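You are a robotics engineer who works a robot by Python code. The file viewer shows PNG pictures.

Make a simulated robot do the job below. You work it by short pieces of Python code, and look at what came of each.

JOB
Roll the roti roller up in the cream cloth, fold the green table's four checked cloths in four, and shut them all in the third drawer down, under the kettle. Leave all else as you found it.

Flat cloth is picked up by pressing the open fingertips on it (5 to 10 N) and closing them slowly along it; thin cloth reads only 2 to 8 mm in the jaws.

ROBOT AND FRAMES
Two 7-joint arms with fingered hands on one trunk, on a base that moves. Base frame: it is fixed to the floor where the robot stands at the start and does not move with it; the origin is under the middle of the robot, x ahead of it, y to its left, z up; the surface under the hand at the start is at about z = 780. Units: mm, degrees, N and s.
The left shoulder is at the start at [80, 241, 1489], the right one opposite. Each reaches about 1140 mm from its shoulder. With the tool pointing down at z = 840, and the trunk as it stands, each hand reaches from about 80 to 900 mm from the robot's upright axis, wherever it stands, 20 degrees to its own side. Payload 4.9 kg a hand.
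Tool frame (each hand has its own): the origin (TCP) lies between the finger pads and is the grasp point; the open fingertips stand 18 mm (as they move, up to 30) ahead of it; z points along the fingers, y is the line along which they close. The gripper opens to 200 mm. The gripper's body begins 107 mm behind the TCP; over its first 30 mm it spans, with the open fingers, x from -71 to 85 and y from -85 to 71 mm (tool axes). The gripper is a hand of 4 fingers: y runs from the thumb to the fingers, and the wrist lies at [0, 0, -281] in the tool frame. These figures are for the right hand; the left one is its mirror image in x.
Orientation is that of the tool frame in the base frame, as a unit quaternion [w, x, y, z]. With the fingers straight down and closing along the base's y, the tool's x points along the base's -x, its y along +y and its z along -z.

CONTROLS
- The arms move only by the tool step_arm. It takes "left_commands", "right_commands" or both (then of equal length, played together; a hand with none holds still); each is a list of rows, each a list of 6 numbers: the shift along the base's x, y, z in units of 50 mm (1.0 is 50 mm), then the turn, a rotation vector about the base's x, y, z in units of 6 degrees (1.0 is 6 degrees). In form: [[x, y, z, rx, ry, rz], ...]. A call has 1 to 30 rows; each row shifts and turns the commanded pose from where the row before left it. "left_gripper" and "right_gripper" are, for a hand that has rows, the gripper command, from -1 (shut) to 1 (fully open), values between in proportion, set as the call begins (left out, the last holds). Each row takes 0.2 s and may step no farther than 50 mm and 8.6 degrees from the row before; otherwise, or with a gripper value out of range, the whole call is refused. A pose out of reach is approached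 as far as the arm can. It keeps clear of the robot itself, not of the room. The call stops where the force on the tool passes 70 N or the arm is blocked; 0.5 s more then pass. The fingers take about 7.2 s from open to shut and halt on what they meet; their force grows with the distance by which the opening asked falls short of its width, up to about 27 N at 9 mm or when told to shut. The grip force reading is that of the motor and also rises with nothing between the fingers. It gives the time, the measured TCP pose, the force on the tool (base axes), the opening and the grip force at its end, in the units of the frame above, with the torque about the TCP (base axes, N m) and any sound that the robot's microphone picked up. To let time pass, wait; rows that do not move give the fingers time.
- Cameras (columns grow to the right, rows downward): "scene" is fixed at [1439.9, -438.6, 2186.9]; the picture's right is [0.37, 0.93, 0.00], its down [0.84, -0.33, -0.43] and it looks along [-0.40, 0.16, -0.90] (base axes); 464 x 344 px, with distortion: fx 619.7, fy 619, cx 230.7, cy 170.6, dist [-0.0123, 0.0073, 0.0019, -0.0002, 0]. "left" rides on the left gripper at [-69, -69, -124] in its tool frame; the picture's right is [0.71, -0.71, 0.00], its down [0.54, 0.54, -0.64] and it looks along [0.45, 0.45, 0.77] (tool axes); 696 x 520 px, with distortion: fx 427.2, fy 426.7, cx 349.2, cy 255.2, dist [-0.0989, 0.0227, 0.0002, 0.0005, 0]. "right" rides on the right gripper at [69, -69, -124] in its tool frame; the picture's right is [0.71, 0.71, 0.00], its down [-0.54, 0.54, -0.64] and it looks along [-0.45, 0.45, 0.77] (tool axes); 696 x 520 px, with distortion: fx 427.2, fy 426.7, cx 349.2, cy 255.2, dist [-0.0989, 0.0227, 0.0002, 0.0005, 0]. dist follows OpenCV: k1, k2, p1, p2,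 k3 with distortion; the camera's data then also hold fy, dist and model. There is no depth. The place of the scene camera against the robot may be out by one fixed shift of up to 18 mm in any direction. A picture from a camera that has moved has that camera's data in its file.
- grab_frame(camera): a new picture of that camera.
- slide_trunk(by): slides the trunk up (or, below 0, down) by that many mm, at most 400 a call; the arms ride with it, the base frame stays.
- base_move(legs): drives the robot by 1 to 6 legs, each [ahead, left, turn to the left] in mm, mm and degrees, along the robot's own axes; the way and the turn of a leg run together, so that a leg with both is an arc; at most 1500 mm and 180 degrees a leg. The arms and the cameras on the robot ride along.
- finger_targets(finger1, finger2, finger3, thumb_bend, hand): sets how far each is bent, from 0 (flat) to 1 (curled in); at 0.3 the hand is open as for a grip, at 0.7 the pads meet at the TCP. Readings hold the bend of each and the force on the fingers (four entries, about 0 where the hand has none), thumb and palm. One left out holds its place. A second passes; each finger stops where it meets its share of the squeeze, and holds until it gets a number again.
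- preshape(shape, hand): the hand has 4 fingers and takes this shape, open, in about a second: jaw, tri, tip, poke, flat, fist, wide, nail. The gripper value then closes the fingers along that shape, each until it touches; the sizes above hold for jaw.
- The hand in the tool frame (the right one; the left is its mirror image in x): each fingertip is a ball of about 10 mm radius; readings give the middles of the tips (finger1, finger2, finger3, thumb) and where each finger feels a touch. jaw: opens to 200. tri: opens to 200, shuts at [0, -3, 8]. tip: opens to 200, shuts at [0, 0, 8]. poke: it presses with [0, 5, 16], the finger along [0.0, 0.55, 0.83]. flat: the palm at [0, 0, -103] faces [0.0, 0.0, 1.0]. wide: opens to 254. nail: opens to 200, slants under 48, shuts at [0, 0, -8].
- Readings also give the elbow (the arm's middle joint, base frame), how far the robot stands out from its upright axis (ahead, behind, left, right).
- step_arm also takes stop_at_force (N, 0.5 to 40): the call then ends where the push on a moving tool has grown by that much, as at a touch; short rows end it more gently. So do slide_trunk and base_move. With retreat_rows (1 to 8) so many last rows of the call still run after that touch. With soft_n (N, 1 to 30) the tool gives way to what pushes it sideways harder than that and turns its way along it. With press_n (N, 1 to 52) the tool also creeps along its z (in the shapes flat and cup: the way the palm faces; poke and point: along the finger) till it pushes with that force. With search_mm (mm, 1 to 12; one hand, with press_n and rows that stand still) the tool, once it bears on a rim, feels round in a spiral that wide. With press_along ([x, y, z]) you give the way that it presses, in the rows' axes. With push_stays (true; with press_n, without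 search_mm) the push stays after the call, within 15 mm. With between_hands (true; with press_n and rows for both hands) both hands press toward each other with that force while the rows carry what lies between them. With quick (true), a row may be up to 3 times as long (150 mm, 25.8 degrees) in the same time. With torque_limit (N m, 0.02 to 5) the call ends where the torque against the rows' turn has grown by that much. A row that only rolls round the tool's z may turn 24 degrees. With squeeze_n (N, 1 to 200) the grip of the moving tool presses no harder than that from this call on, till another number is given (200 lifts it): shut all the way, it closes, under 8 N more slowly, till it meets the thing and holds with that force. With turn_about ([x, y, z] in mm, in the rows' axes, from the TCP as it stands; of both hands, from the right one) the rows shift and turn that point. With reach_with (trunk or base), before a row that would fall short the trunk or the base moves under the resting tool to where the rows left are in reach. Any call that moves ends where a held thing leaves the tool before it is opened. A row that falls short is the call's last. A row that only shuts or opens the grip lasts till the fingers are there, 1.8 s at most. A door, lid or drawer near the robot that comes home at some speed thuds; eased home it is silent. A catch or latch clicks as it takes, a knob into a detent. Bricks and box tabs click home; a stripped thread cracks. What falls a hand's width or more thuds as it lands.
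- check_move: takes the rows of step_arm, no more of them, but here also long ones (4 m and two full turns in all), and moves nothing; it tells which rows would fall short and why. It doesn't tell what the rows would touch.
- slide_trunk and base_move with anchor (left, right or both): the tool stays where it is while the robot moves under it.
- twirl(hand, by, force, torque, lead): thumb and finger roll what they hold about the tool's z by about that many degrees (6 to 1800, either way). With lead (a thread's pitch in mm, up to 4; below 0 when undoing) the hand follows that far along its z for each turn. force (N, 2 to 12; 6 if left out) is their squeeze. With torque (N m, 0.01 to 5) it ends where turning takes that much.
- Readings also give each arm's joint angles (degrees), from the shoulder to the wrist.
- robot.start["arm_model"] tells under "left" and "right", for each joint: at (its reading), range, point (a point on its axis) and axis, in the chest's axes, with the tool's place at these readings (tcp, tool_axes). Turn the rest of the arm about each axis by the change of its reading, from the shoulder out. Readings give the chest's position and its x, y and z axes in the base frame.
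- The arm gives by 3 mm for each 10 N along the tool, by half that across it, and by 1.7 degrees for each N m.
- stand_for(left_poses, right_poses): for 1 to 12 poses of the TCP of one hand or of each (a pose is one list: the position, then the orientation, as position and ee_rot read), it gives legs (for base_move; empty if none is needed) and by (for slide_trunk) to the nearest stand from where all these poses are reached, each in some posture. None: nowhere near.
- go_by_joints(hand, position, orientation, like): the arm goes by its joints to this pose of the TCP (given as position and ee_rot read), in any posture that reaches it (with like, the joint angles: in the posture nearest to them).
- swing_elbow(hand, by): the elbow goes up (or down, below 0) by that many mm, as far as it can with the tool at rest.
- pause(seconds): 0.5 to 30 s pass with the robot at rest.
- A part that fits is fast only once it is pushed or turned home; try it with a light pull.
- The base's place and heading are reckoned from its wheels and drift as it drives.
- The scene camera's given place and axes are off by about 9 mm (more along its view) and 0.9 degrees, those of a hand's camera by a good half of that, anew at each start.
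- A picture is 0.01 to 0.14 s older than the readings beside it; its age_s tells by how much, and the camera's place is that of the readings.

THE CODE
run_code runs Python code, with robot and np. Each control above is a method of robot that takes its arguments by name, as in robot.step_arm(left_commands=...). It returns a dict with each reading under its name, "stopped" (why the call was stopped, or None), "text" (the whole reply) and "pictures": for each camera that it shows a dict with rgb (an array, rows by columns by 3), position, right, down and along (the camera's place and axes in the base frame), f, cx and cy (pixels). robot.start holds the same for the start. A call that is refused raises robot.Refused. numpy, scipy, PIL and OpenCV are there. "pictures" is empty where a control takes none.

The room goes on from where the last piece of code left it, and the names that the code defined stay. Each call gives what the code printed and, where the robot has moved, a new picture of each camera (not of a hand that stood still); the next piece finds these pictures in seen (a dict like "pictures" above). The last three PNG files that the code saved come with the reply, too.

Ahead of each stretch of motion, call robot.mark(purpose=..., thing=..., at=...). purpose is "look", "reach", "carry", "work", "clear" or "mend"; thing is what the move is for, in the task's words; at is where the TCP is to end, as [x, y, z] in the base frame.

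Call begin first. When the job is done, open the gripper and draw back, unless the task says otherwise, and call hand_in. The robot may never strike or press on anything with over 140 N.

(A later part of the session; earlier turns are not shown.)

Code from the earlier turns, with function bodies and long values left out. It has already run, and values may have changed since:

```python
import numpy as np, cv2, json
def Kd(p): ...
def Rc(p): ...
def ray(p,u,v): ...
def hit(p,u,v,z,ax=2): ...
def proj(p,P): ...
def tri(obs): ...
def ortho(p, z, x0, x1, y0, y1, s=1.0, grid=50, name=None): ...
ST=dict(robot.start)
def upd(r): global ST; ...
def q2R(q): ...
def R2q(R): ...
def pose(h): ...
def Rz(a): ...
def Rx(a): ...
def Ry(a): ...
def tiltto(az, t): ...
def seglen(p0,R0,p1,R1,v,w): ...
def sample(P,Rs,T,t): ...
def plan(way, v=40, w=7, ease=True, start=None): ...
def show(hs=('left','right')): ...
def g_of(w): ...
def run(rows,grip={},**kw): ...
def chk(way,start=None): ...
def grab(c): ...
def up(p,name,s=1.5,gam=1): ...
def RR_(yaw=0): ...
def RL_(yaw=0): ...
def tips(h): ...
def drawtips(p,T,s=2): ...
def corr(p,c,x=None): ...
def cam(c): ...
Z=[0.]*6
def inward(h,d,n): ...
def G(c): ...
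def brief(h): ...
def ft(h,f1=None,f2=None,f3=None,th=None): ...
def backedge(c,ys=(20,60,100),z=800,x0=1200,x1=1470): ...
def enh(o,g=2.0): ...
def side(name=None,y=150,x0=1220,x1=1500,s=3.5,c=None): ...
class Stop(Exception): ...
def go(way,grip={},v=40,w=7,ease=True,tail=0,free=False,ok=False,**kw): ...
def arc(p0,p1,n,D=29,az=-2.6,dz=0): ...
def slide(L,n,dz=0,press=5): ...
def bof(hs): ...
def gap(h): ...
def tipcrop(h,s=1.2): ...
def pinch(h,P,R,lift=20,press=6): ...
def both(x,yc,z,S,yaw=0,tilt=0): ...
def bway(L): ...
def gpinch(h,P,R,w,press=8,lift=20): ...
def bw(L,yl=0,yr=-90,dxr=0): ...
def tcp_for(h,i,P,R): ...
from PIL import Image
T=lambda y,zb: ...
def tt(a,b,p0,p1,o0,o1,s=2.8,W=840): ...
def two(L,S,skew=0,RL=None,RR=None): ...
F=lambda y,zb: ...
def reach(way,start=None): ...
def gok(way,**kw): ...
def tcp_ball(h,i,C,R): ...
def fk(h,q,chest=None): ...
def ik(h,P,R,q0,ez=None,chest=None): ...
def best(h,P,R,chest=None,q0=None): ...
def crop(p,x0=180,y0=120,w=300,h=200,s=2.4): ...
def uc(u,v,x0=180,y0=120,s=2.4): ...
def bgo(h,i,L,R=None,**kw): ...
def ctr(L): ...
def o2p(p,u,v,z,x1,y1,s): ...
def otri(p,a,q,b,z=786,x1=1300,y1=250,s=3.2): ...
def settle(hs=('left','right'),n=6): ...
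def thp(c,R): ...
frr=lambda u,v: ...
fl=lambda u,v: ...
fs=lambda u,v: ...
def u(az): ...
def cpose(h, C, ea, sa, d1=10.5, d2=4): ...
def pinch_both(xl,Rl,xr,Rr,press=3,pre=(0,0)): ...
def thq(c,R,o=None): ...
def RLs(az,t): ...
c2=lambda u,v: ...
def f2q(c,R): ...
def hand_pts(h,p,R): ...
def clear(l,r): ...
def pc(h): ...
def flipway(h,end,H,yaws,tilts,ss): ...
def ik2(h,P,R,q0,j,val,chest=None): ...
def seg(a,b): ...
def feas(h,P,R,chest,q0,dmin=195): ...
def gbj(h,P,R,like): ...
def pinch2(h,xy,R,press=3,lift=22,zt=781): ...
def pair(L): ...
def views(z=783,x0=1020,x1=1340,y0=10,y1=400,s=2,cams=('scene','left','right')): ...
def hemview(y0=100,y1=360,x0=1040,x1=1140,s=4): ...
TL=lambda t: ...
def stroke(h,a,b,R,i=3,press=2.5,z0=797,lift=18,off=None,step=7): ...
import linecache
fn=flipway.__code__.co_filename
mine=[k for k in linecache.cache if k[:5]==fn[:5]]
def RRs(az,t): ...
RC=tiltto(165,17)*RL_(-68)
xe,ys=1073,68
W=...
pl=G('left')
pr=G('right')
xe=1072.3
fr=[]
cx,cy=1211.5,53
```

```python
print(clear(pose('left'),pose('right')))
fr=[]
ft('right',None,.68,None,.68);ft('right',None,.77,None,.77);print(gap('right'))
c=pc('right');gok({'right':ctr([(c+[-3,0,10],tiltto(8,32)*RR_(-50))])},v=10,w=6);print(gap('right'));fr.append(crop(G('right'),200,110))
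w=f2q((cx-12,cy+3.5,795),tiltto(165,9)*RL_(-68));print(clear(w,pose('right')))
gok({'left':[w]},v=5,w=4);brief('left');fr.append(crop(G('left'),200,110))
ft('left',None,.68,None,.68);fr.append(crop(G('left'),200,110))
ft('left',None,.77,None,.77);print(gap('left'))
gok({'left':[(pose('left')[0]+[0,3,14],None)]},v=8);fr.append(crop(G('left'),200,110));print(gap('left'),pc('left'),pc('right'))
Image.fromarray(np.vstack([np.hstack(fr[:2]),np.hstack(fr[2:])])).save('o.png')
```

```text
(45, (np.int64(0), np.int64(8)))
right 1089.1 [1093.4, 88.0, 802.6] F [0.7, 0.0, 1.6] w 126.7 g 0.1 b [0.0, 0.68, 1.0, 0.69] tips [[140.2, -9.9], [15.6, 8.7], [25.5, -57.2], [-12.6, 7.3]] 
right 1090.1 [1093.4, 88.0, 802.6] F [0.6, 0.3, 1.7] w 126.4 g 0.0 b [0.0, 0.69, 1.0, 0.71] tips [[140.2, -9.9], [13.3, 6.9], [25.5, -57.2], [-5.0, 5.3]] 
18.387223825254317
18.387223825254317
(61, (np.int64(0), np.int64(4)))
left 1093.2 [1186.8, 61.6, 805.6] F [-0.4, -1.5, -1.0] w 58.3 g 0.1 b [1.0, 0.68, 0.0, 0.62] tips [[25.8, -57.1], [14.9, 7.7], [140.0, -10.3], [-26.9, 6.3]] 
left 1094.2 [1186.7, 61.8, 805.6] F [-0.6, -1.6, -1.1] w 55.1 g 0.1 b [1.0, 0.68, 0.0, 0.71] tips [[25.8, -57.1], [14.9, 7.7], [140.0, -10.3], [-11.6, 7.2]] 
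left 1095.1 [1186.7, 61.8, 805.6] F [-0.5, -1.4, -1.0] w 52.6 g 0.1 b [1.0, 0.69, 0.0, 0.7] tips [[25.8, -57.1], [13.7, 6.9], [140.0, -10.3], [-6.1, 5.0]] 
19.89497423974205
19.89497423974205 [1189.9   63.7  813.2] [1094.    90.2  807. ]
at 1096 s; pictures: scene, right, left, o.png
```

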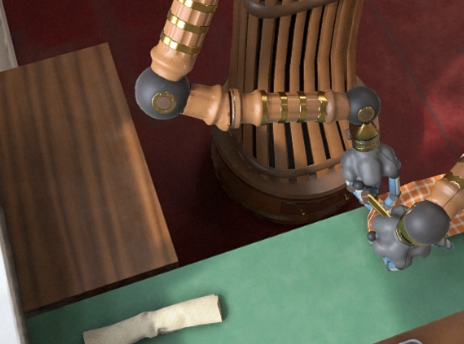

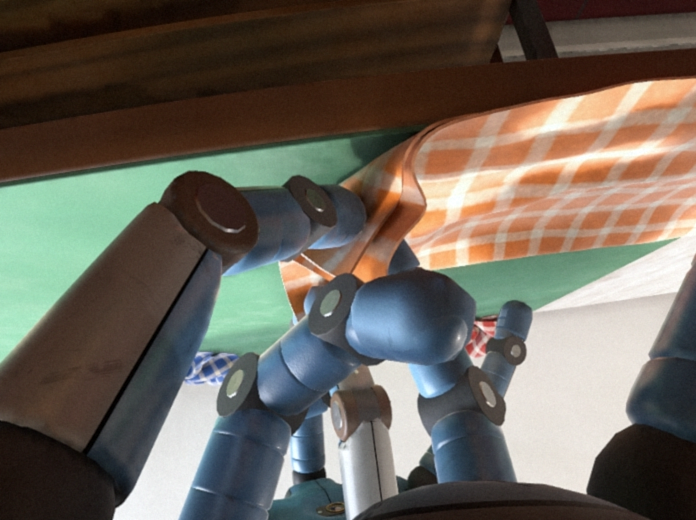

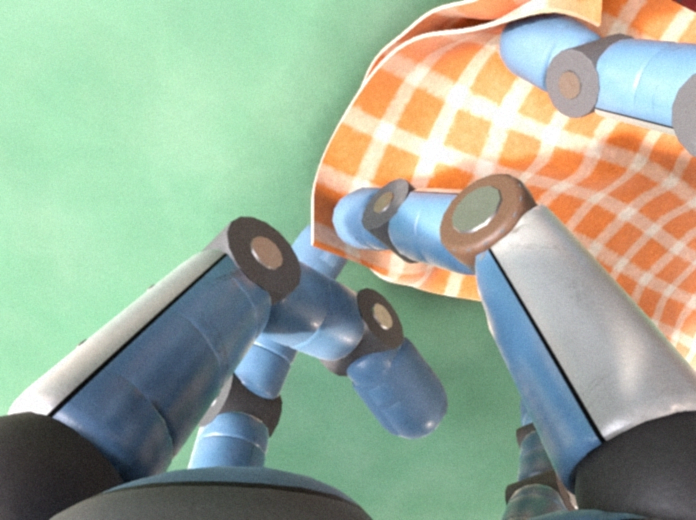

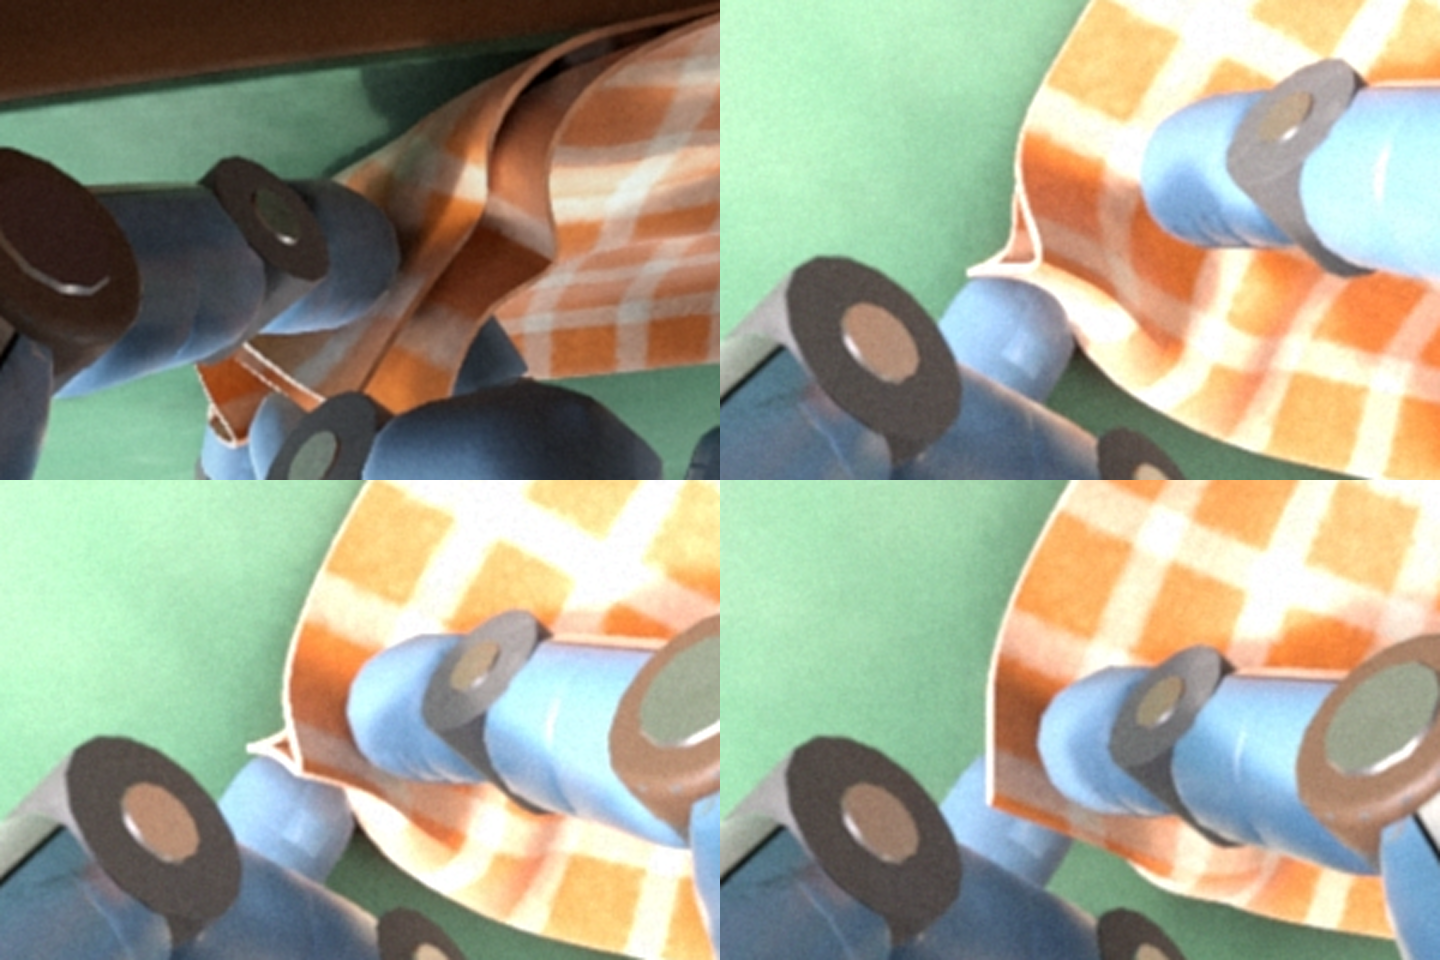

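```python
ss=np.linspace(0,1,11)[1:]
FR=flipway('right',(1091,324,801),878,(-50,-5,15),((8,32),(0,31),(-5,31)),ss)
FL=flipway('left',(1202,320,802),884,(-68,-12,12),((165,9),(180,12),(188,9)),ss)
print([clear(a,b)[0] for a,b in zip(FL,FR)])
robot.mark(purpose='work',thing='orange checked cloth',at=[float(v) for v in FR[-1][0].round()])
if reach({'left':FL,'right':FR}):
    gok({'left':FL[:9],'right':FR[:9]},v=18,w=6);print(gap('left'),gap('right'),pc('left'),pc('right'))
    P=views(x0=1020,x1=1280,y0=130,y1=430,s=3,cams=('scene',))
```

```text
[58, 56, 61, 55, 52, 51, 51, 52, 54, 55]
21.016660058153864 19.4982050455933 [1202.4  313.6  824.9] [1091.4  319.6  824.4]
at 1101 s; pictures: scene, right, left, s.png
```

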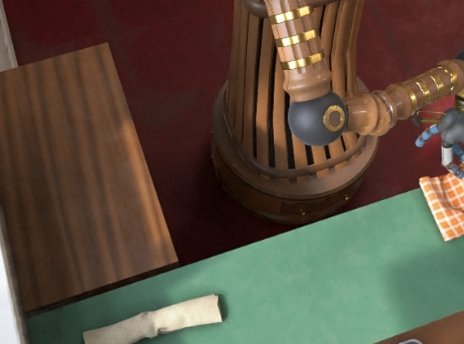

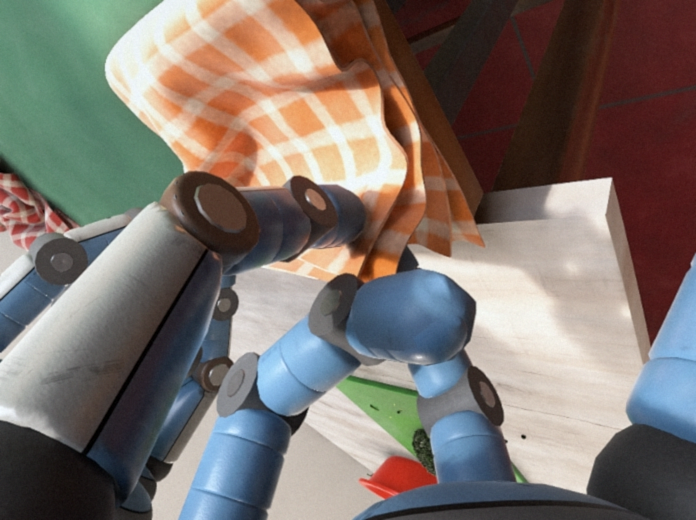

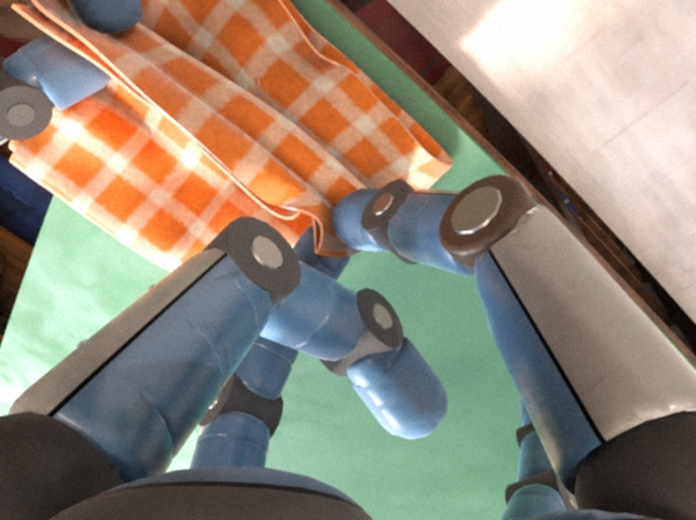

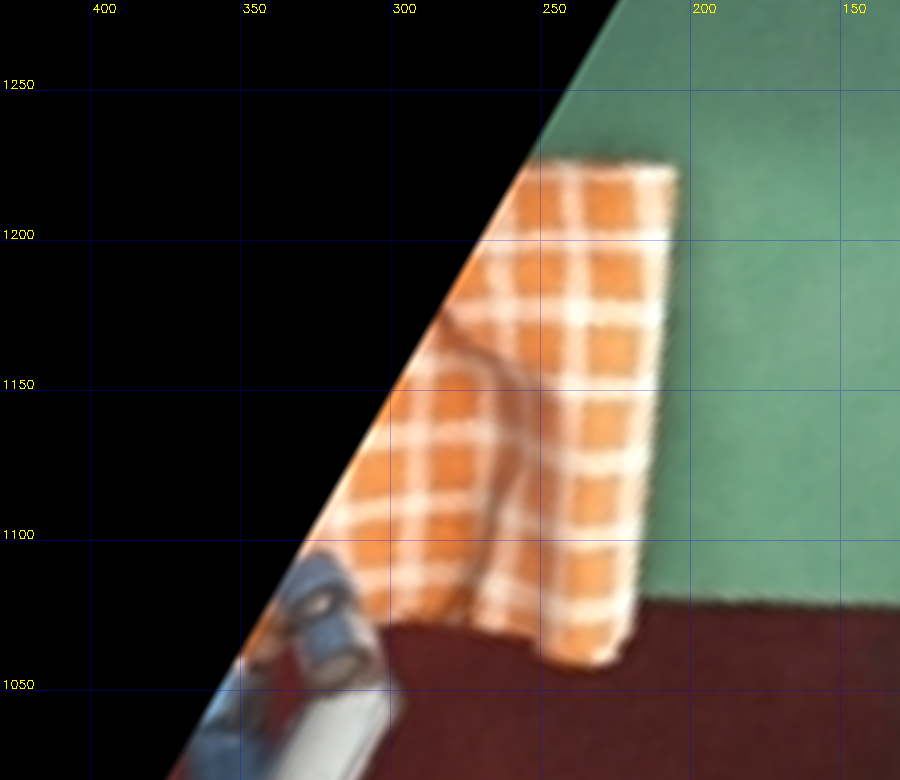

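```python
Rr=tiltto(-5,31)*RR_(15);Rl=tiltto(188,9)*RL_(12)
gok({'right':ctr([((1090,322,802),Rr)]),'left':ctr([((1203,318,803),Rl)])},v=8,w=4);brief('left');brief('right')
ft('right',None,.57,None,.68);ft('left',None,.68,None,.57);f0=G('left')['rgb']
pL,pR=pose('left')[0],pose('right')[0]
gok({'right':[(pR+[-2,12,2],None),(pR+[-4,28,5],None)],'left':[(pL+[1,10,1],None),(pL+[3,22,4],None)]},v=8);f1=G('left')['rgb']
robot.mark(purpose='clear',thing='orange checked cloth',at=[1190,340,900])
gok({'right':[(pR+[-10,33,35],None),((1050,120,890),tiltto(0,12)*RR_(0))],'left':[(pL+[6,28,35],None),((1175,335,895),RL_(0))]},v=24)
Image.fromarray(np.hstack([f0[0:330,:466],f1[0:330,:466]])).resize((1678,594)).save('s.png')
P=views(z=786,x0=1020,x1=1280,y0=170,y1=430,s=3,cams=('left','right'))
```

```text
left 1102.8 [1204.8, 322.3, 809.1] F [-2.5, -1.8, 0.8] w 51.8 g 0.0 b [1.0, 0.69, 0.0, 0.7] tips [[25.8, -57.1], [14.6, 8.6], [140.0, -10.3], [-6.1, 5.0]] 
right 1102.8 [1087.6, 318.0, 808.6] F [2.2, 1.4, 1.1] w 126.0 g 0.1 b [0.0, 0.69, 1.0, 0.71] tips [[140.2, -9.9], [14.3, 6.5], [25.5, -57.2], [-5.0, 5.3]] 
right 1104.0 [1087.3, 318.0, 808.6] F [0.2, 1.2, 1.2] w 126.7 g 0.1 b [0.0, 0.6, 1.0, 0.69] tips [[140.2, -9.9], [35.1, 6.9], [25.5, -57.2], [-12.6, 7.3]] 
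left 1105.5 [1205.1, 322.1, 808.9] F [-0.9, -1.5, 0.3] w 67.0 g 0.2 b [1.0, 0.68, 0.0, 0.57] tips [[25.8, -57.1], [14.9, 9.6], [140.0, -10.3], [-43.2, 8.6]]
at 1111 s; pictures: scene, right, left, s.png, l.png, r.png
```

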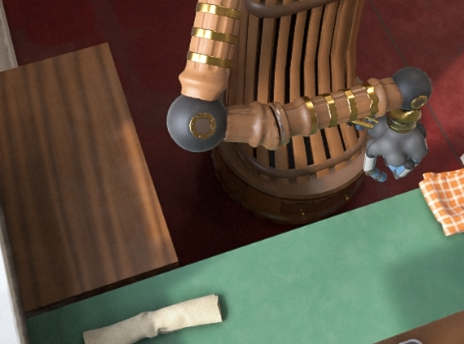

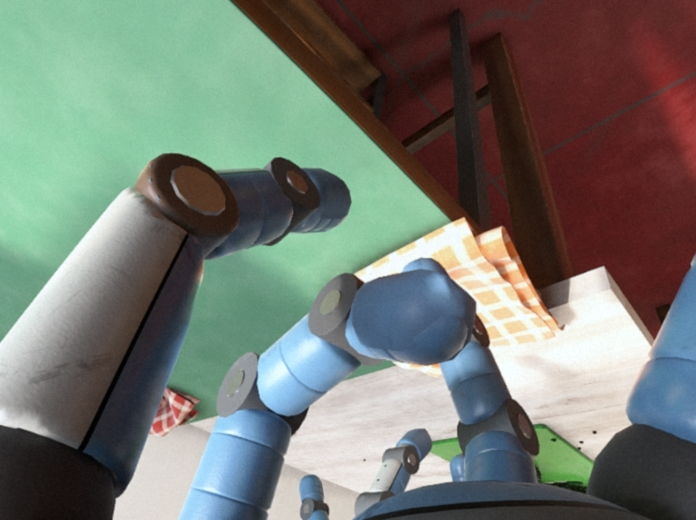

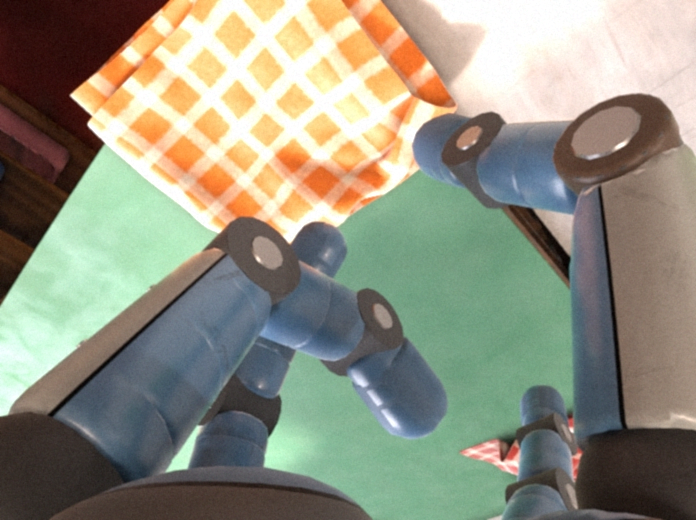

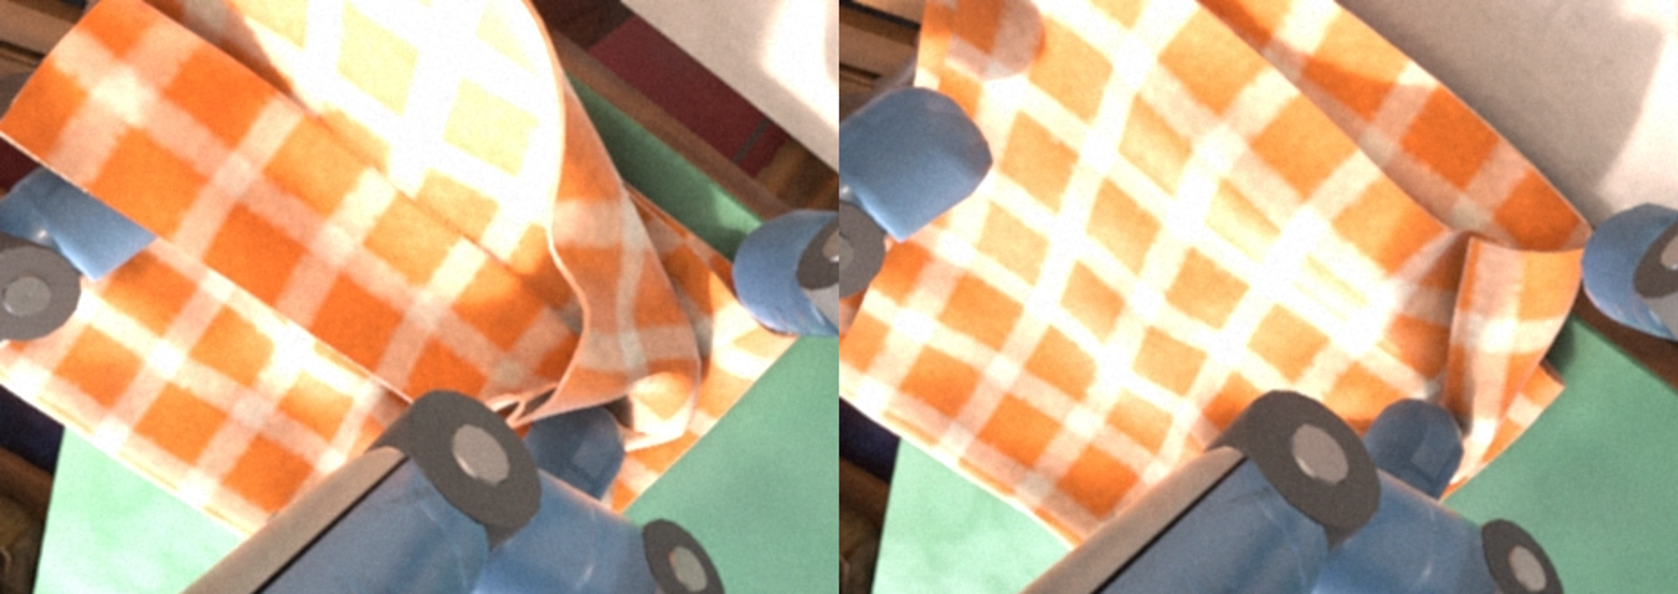

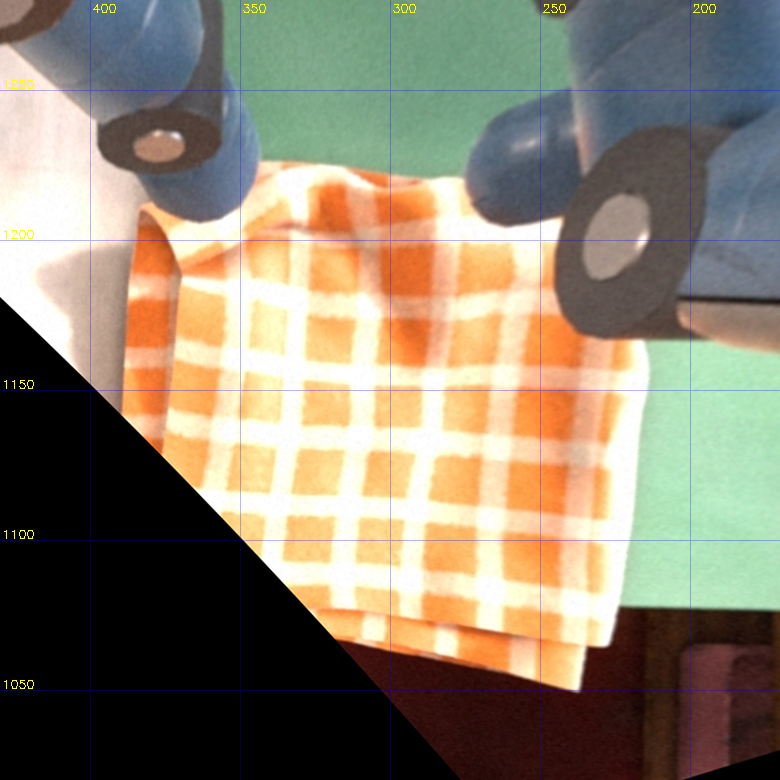

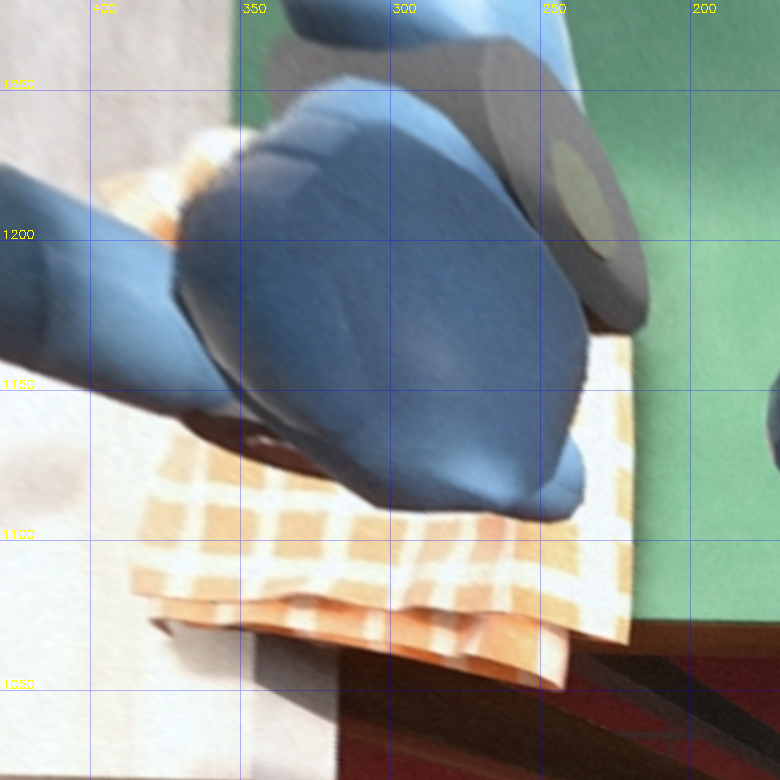

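```python
q=lambda R:[float(v) for v in R2q(R)]
print(robot.stand_for(left_poses=[[1600,270,800]+q(RL_(0)),[1600,270,800]+q(RL_(40))],right_poses=[[1590,150,800]+q(RR_(0)),[1590,150,800]+q(RR_(40))])['text'])
robot.mark(purpose='reach',thing='red checked cloth',at=[1510,320,900])
ft('right',None,.68,None,.585);ft('left',None,.68,None,.585)
r=upd(robot.base_move(legs=[[185,35,0]]));print(r['stopped'],ST['robot x, y, heading'],ST['chest position'])
W={'left':[((1520,325,900),RL_(0))],'right':[((1400,110,900),RR_(0)),]}
gok(W,v=35)
P=views(z=786,x0=1480,x1=1800,y0=30,y1=400,s=2.6,cams=('left','right'))
```

```text
legs: [[375.0, -150.0, 0.0], [0.0, 0.0, 15.0]]
by: -200.0
right 1112.3 [1050.2, 119.6, 890.6] F [1.2, 1.1, -0.8] w 131.8 g 0.1 b [0.0, 0.65, 1.0, 0.58] tips [[140.2, -9.9], [20.7, 9.7], [25.5, -57.2], [-38.8, 7.3]] 
left 1113.2 [1174.6, 334.0, 895.1] F [0.8, -0.6, -1.6] w 65.5 g 0.0 b [1.0, 0.68, 0.0, 0.58] tips [[25.8, -57.1], [14.9, 9.6], [140.0, -10.3], [-40.2, 7.7]] 
None [744.0, 207.0, 0.2] [752.4, 209.5, 1455.8]
at 1118 s; pictures: scene, right, left, l.png, r.png
```

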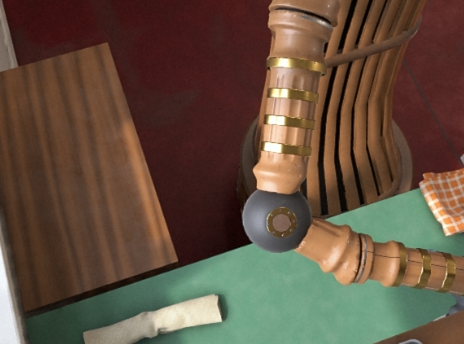

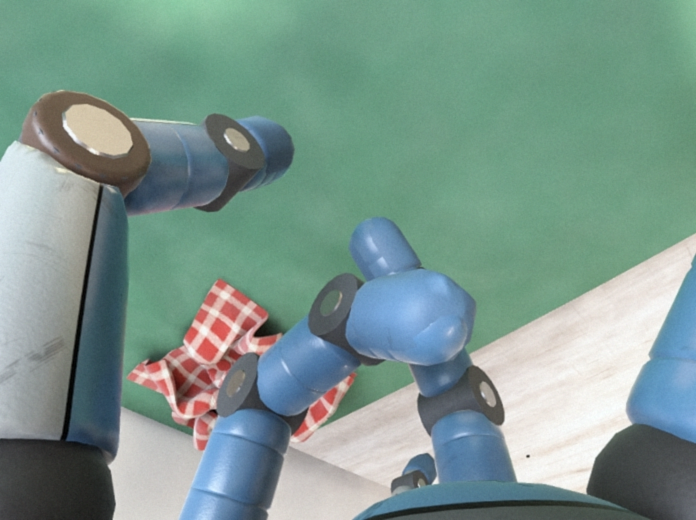

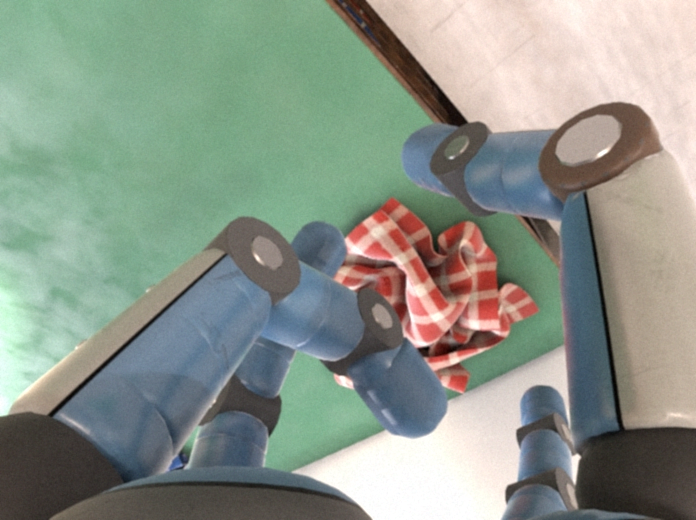

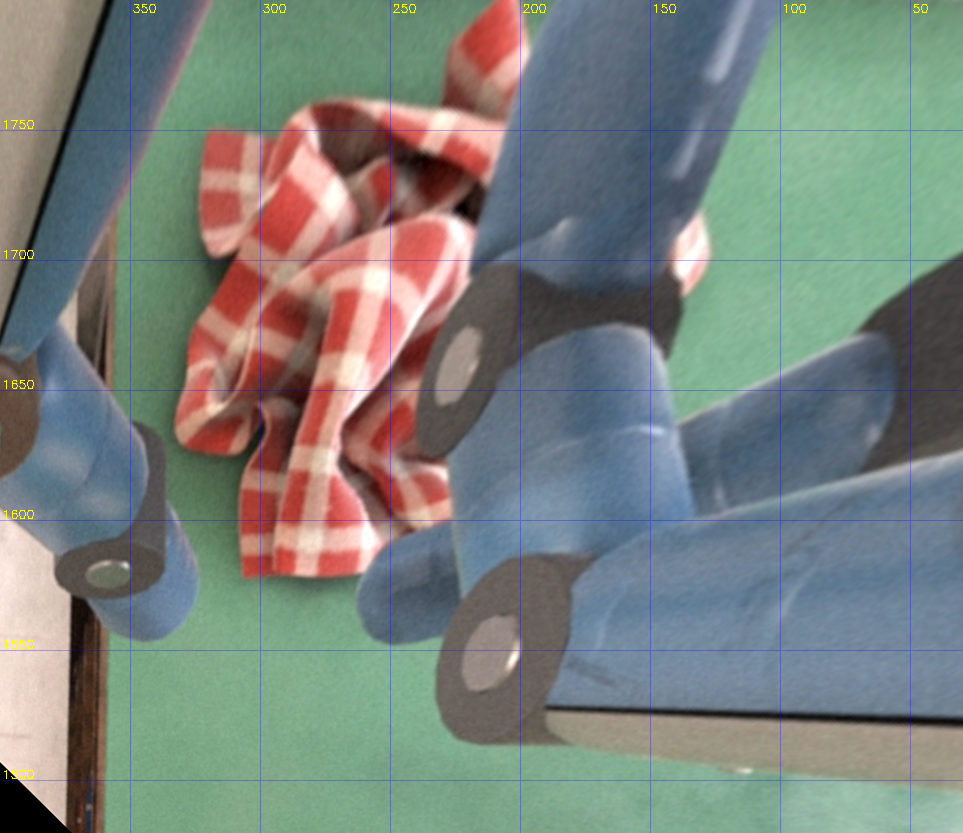

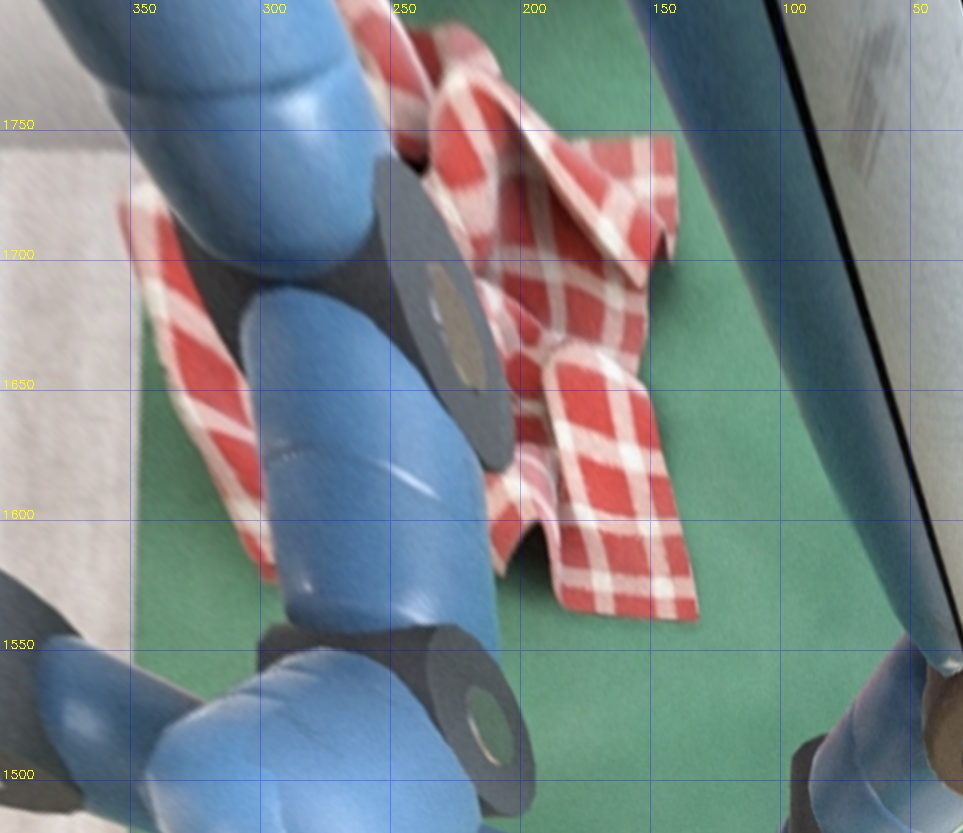

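```python
r=upd(robot.slide_trunk(by=-110,anchor='both'));print(r['stopped'],ST['chest position'])
xy,R=cpose('right',(1565,131),88,14,d1=12);print(xy)
robot.mark(purpose='reach',thing='red checked cloth',at=[float(xy[0]),float(xy[1]),801])
W={'right':[((1520,140,860),RR_(0)),((*xy,832),R)],'left':[((1520,370,900),RL_(0)),((1530,400,890),RL_(0))]}
print([clear(a,b)[0] for a,b in zip([(np.array(p),R_) for p,R_ in W['left']],[(np.array(p),R_) for p,R_ in W['right']])])
gok(W,v=30)
def marks(h,z=783,box=(130,40,400,300),s=2.6,name=None):
    p=G(h);im=cv2.resize(p['rgb'][box[1]:box[1]+box[3],box[0]:box[0]+box[2]],None,fx=s,fy=s,interpolation=cv2.INTER_CUBIC)
    for i in (1,3):
        t=tips(h)[i];q_=(proj(p,[t[0],t[1],z])[0]-box[:2]+.5)*s;cv2.circle(im,tuple(int(a) for a in q_),6,(0,0,255),-1)
    Image.fromarray(im).save(name or h[0]+'.png');return p
pr=marks('right');Image.fromarray(ortho(pr,784,1520,1700,90,320,4,20)).save('o.png');print(ST['right_joint angles'])
```

```text
None [749.3, 207.8, 1346.0]
[1578.7  178.2]
[113, 116]
[10.2, 70.4, -86.8, 51.4, 72.1, -80.1, -45.7]
at 1123 s; pictures: scene, right, left, r.png, o.png
```

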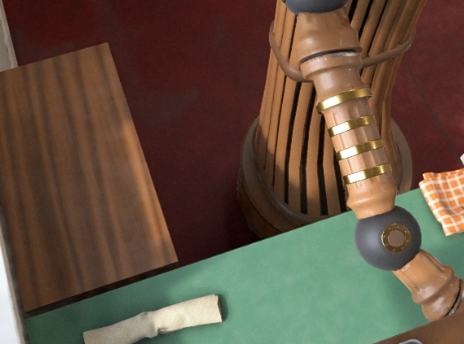

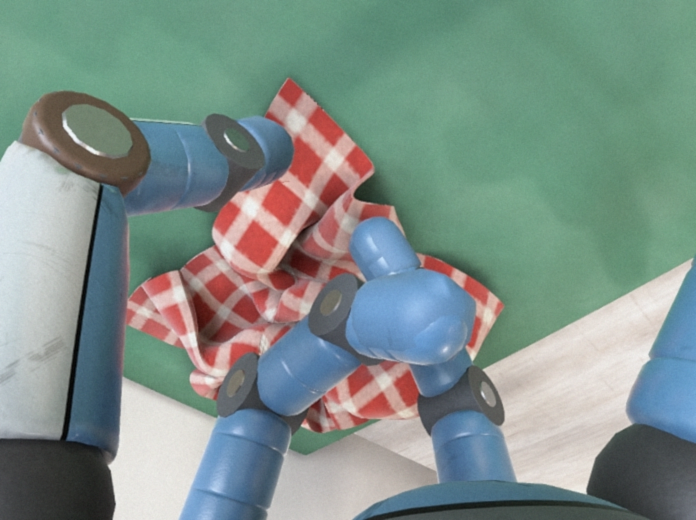

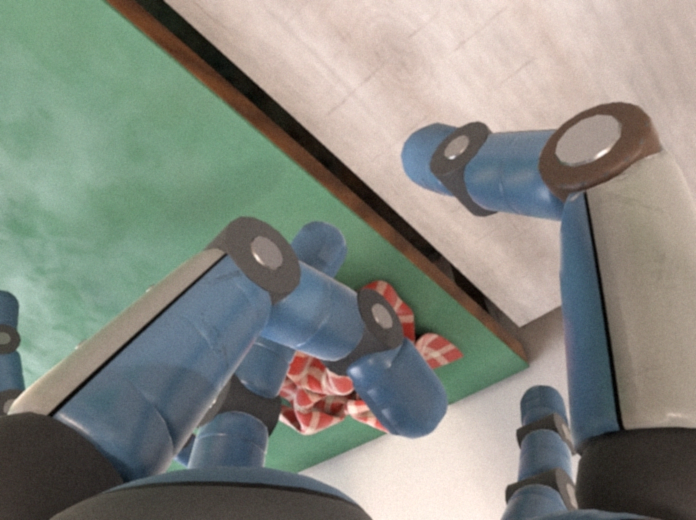

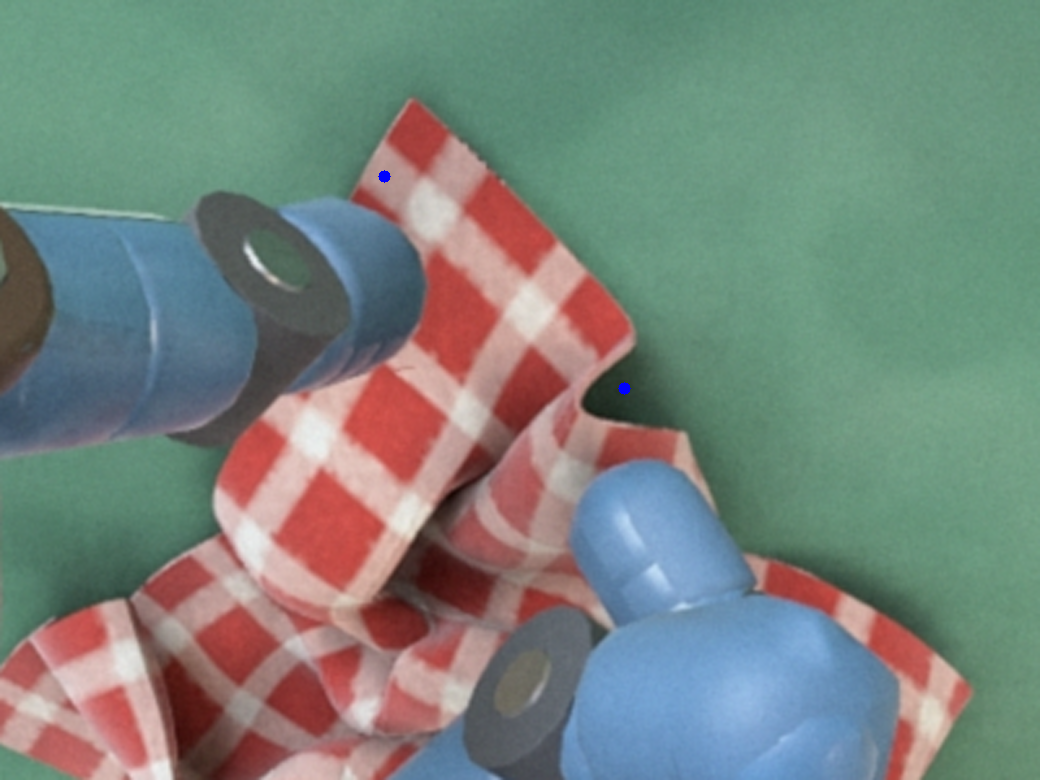

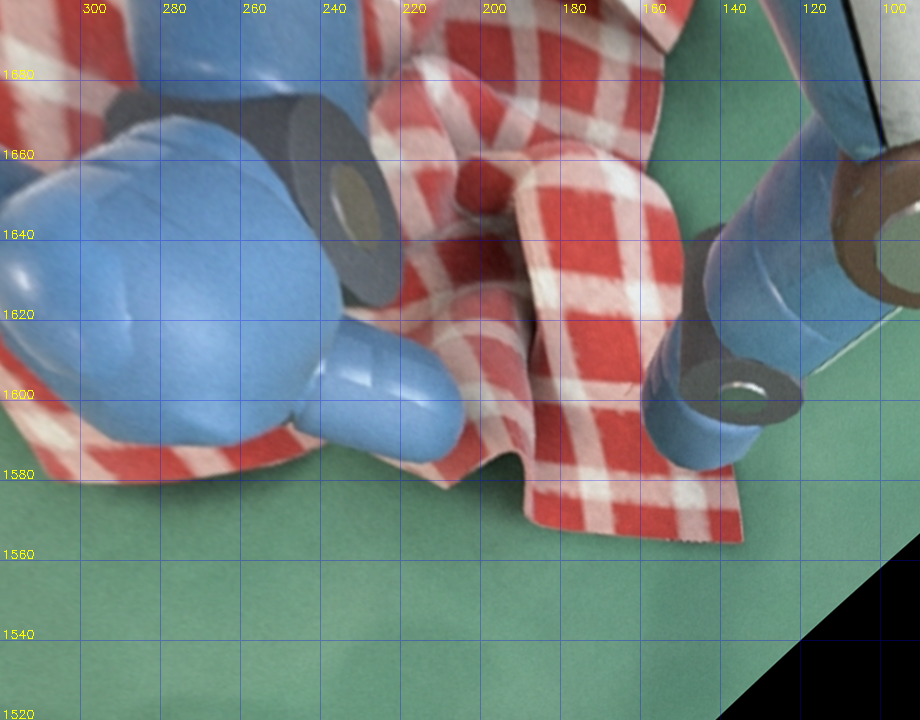

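```python
robot.mark(purpose='work',thing='red checked cloth',at=[1578,150,801])
R0=RR_(-3);RS=tiltto(87,20)*R0
o=np.array(ST['right_fingertips'][3]);print(o)
stroke('right',(1577.5,141),(1574.5,107),RS,lift=0,z0=795)
f0=crop(G('right'),200,60,s=1.8)
t=tips('right')[3]
gok({'right':[(np.array([t[0],t[1],793.])-R0.apply(o),R0)]},v=10,w=6);brief('right')
f1=crop(G('right'),200,60,s=1.8)
Image.fromarray(np.hstack([f0,f1])).save('r.png')
```

```text
[ -0.1 -40.1   7.2]
STOP stopped in row 5 (right hand): the held thing left the tool; the commanded pose is now the measured one
F [-0.5, 0.1, 2.0] [-1.4, -0.8, 3.3] [1575.9  111.2  792.3]
right 1127.6 [1577.8, 153.3, 800.3] F [0.1, 0.9, -0.1] w 131.8 g 0.0 b [0.0, 0.68, 1.0, 0.58] tips [[140.2, -9.9], [15.3, 8.7], [25.5, -57.2], [-38.8, 8.0]]
at 1128 s; pictures: scene, right, r.png
```

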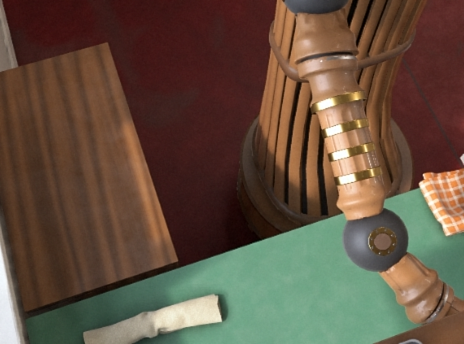

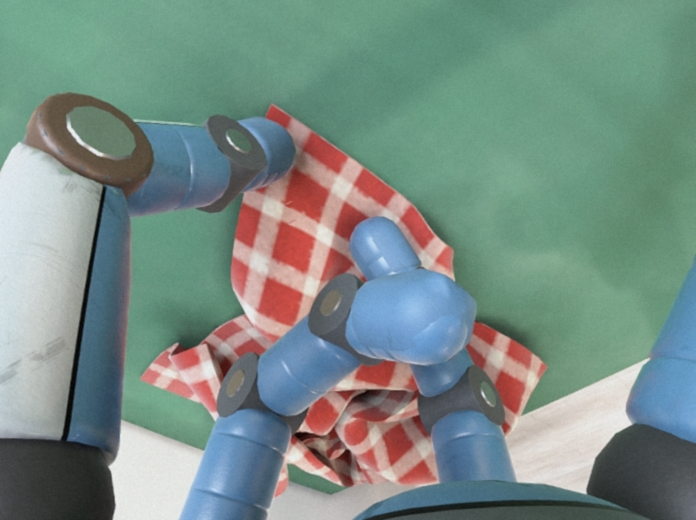

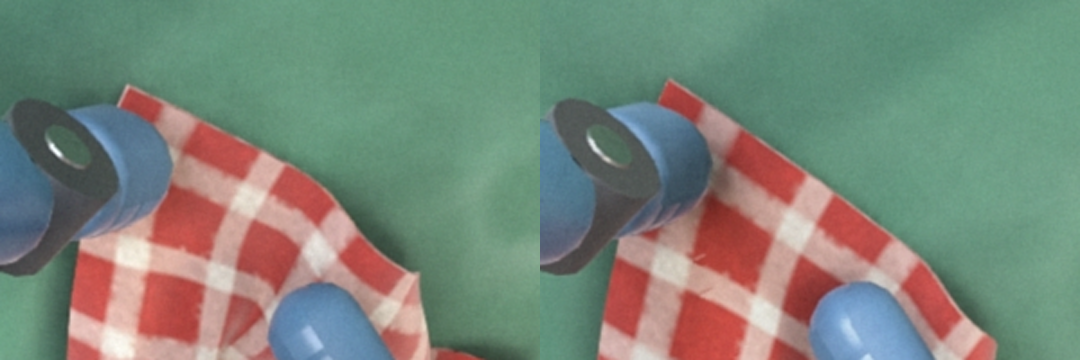

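```python
def shut(h,press=3):
    run({h:[Z]*3},press_n=press)
    ft(h,None,.68,None,.68)
    if ST[h+'_fingertips'][3][1]<-19: ft(h,None,.68,None,.68)
    f=crop(G(h),200,60,s=1.8);ft(h,None,.77,None,.77);return f
f0=shut('right')
p=pose('right')[0]
gok({'right':[(p+[0,0,20],None)]},v=10);print(gap('right'));f1=crop(G('right'),200,60,s=1.8)
Image.fromarray(np.hstack([f0,f1])).save('r.png')
if gap('right')>17:
    gok({'right':[((1550,90,825),None),((1520,35,822),RR_(-8))],'left':[((1560,330,880),RL_(0)),((1575,290,860),RL_(5))]},v=18);print(gap('right'))
    pl=G('left');Image.fromarray(ortho(pl,784,1480,1720,100,370,3.5,20)).save('o.png')
```

```text
right 1129.6 [1578.6, 151.9, 800.4] F [-0.8, -2.8, 4.9] w 127.4 g 0.0 b [0.0, 0.68, 1.0, 0.71] tips [[140.2, -9.9], [15.3, 8.7], [25.5, -57.2], [-16.3, 7.2]] 
right 1130.8 [1577.8, 152.9, 798.8] F [1.2, 0.4, 1.4] w 126.4 g 0.1 b [0.0, 0.69, 1.0, 0.71] tips [[140.2, -9.9], [13.2, 6.5], [25.5, -57.2], [-6.1, 5.6]] 
19.364658530425984
19.364658530425984
at 1135 s; pictures: scene, right, left, r.png, o.png
```

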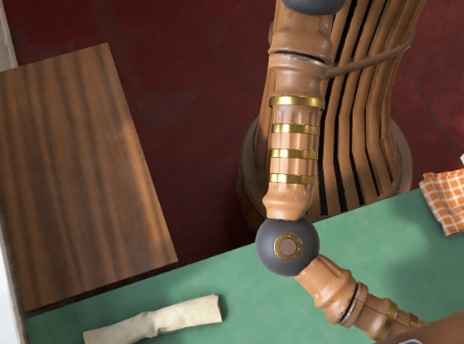

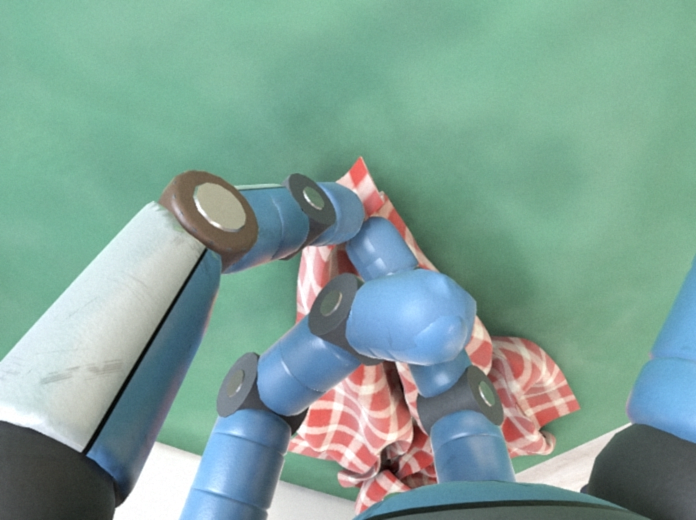

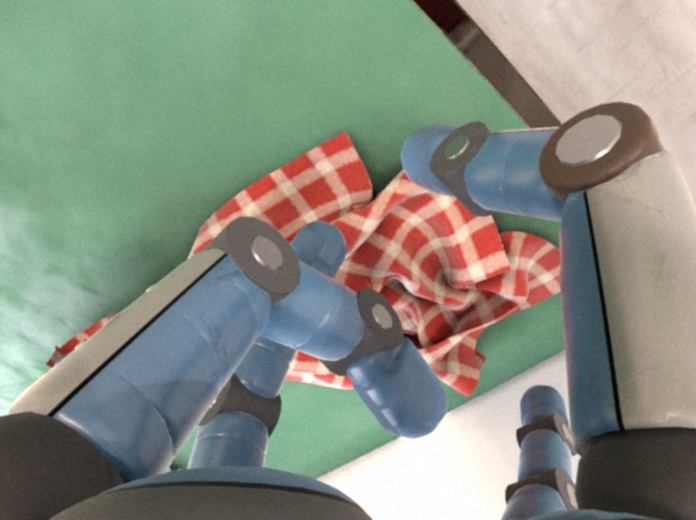

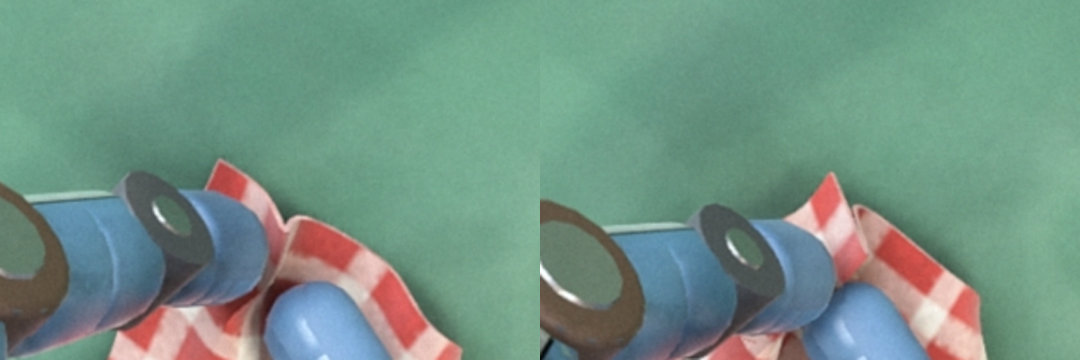

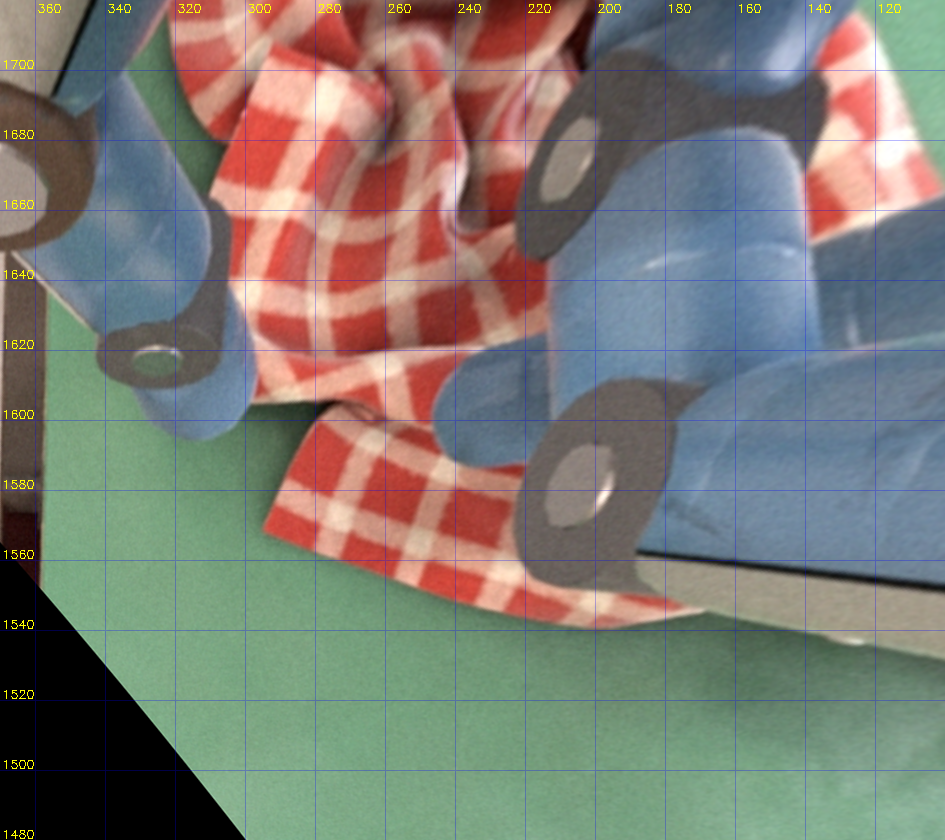

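```python
xy,R=cpose('left',(1568.5,294.5),252,-25,d1=12);print(xy,clear((np.array([*xy,801.]),R),pose('right')))
robot.mark(purpose='reach',thing='red checked cloth',at=[float(xy[0]),float(xy[1]),801])
gok({'left':[((*xy,822),R)]},v=20)
marks('left',name='o.png')
Image.fromarray(pinch2('left',xy,R)).save('l.png')
```

```text
[1565.9  247.5] (97, (np.int64(1), np.int64(1)))
left 1138.3 [1565.8, 247.0, 800.5] F [0.2, -1.2, 2.6] w 65.5 g 0.1 b [1.0, 0.68, 0.0, 0.58] tips [[25.8, -57.1], [14.1, 9.0], [140.0, -10.3], [-40.2, 7.7]] 
left 1139.6 [1566.1, 247.7, 800.6] F [0.5, -0.4, 1.7] w 56.9 g 0.1 b [1.0, 0.68, 0.0, 0.7] tips [[25.8, -57.1], [14.1, 9.0], [140.0, -10.3], [-16.0, 8.2]] 
left 1140.8 [1565.7, 247.4, 799.5] F [0.7, -0.9, 0.0] w 52.9 g 0.1 b [1.0, 0.69, 0.0, 0.7] tips [[25.8, -57.1], [13.1, 6.6], [140.0, -10.3], [-6.3, 4.7]] 
gap 19.49512759640213
at 1142 s; pictures: scene, left, o.png, l.png
```

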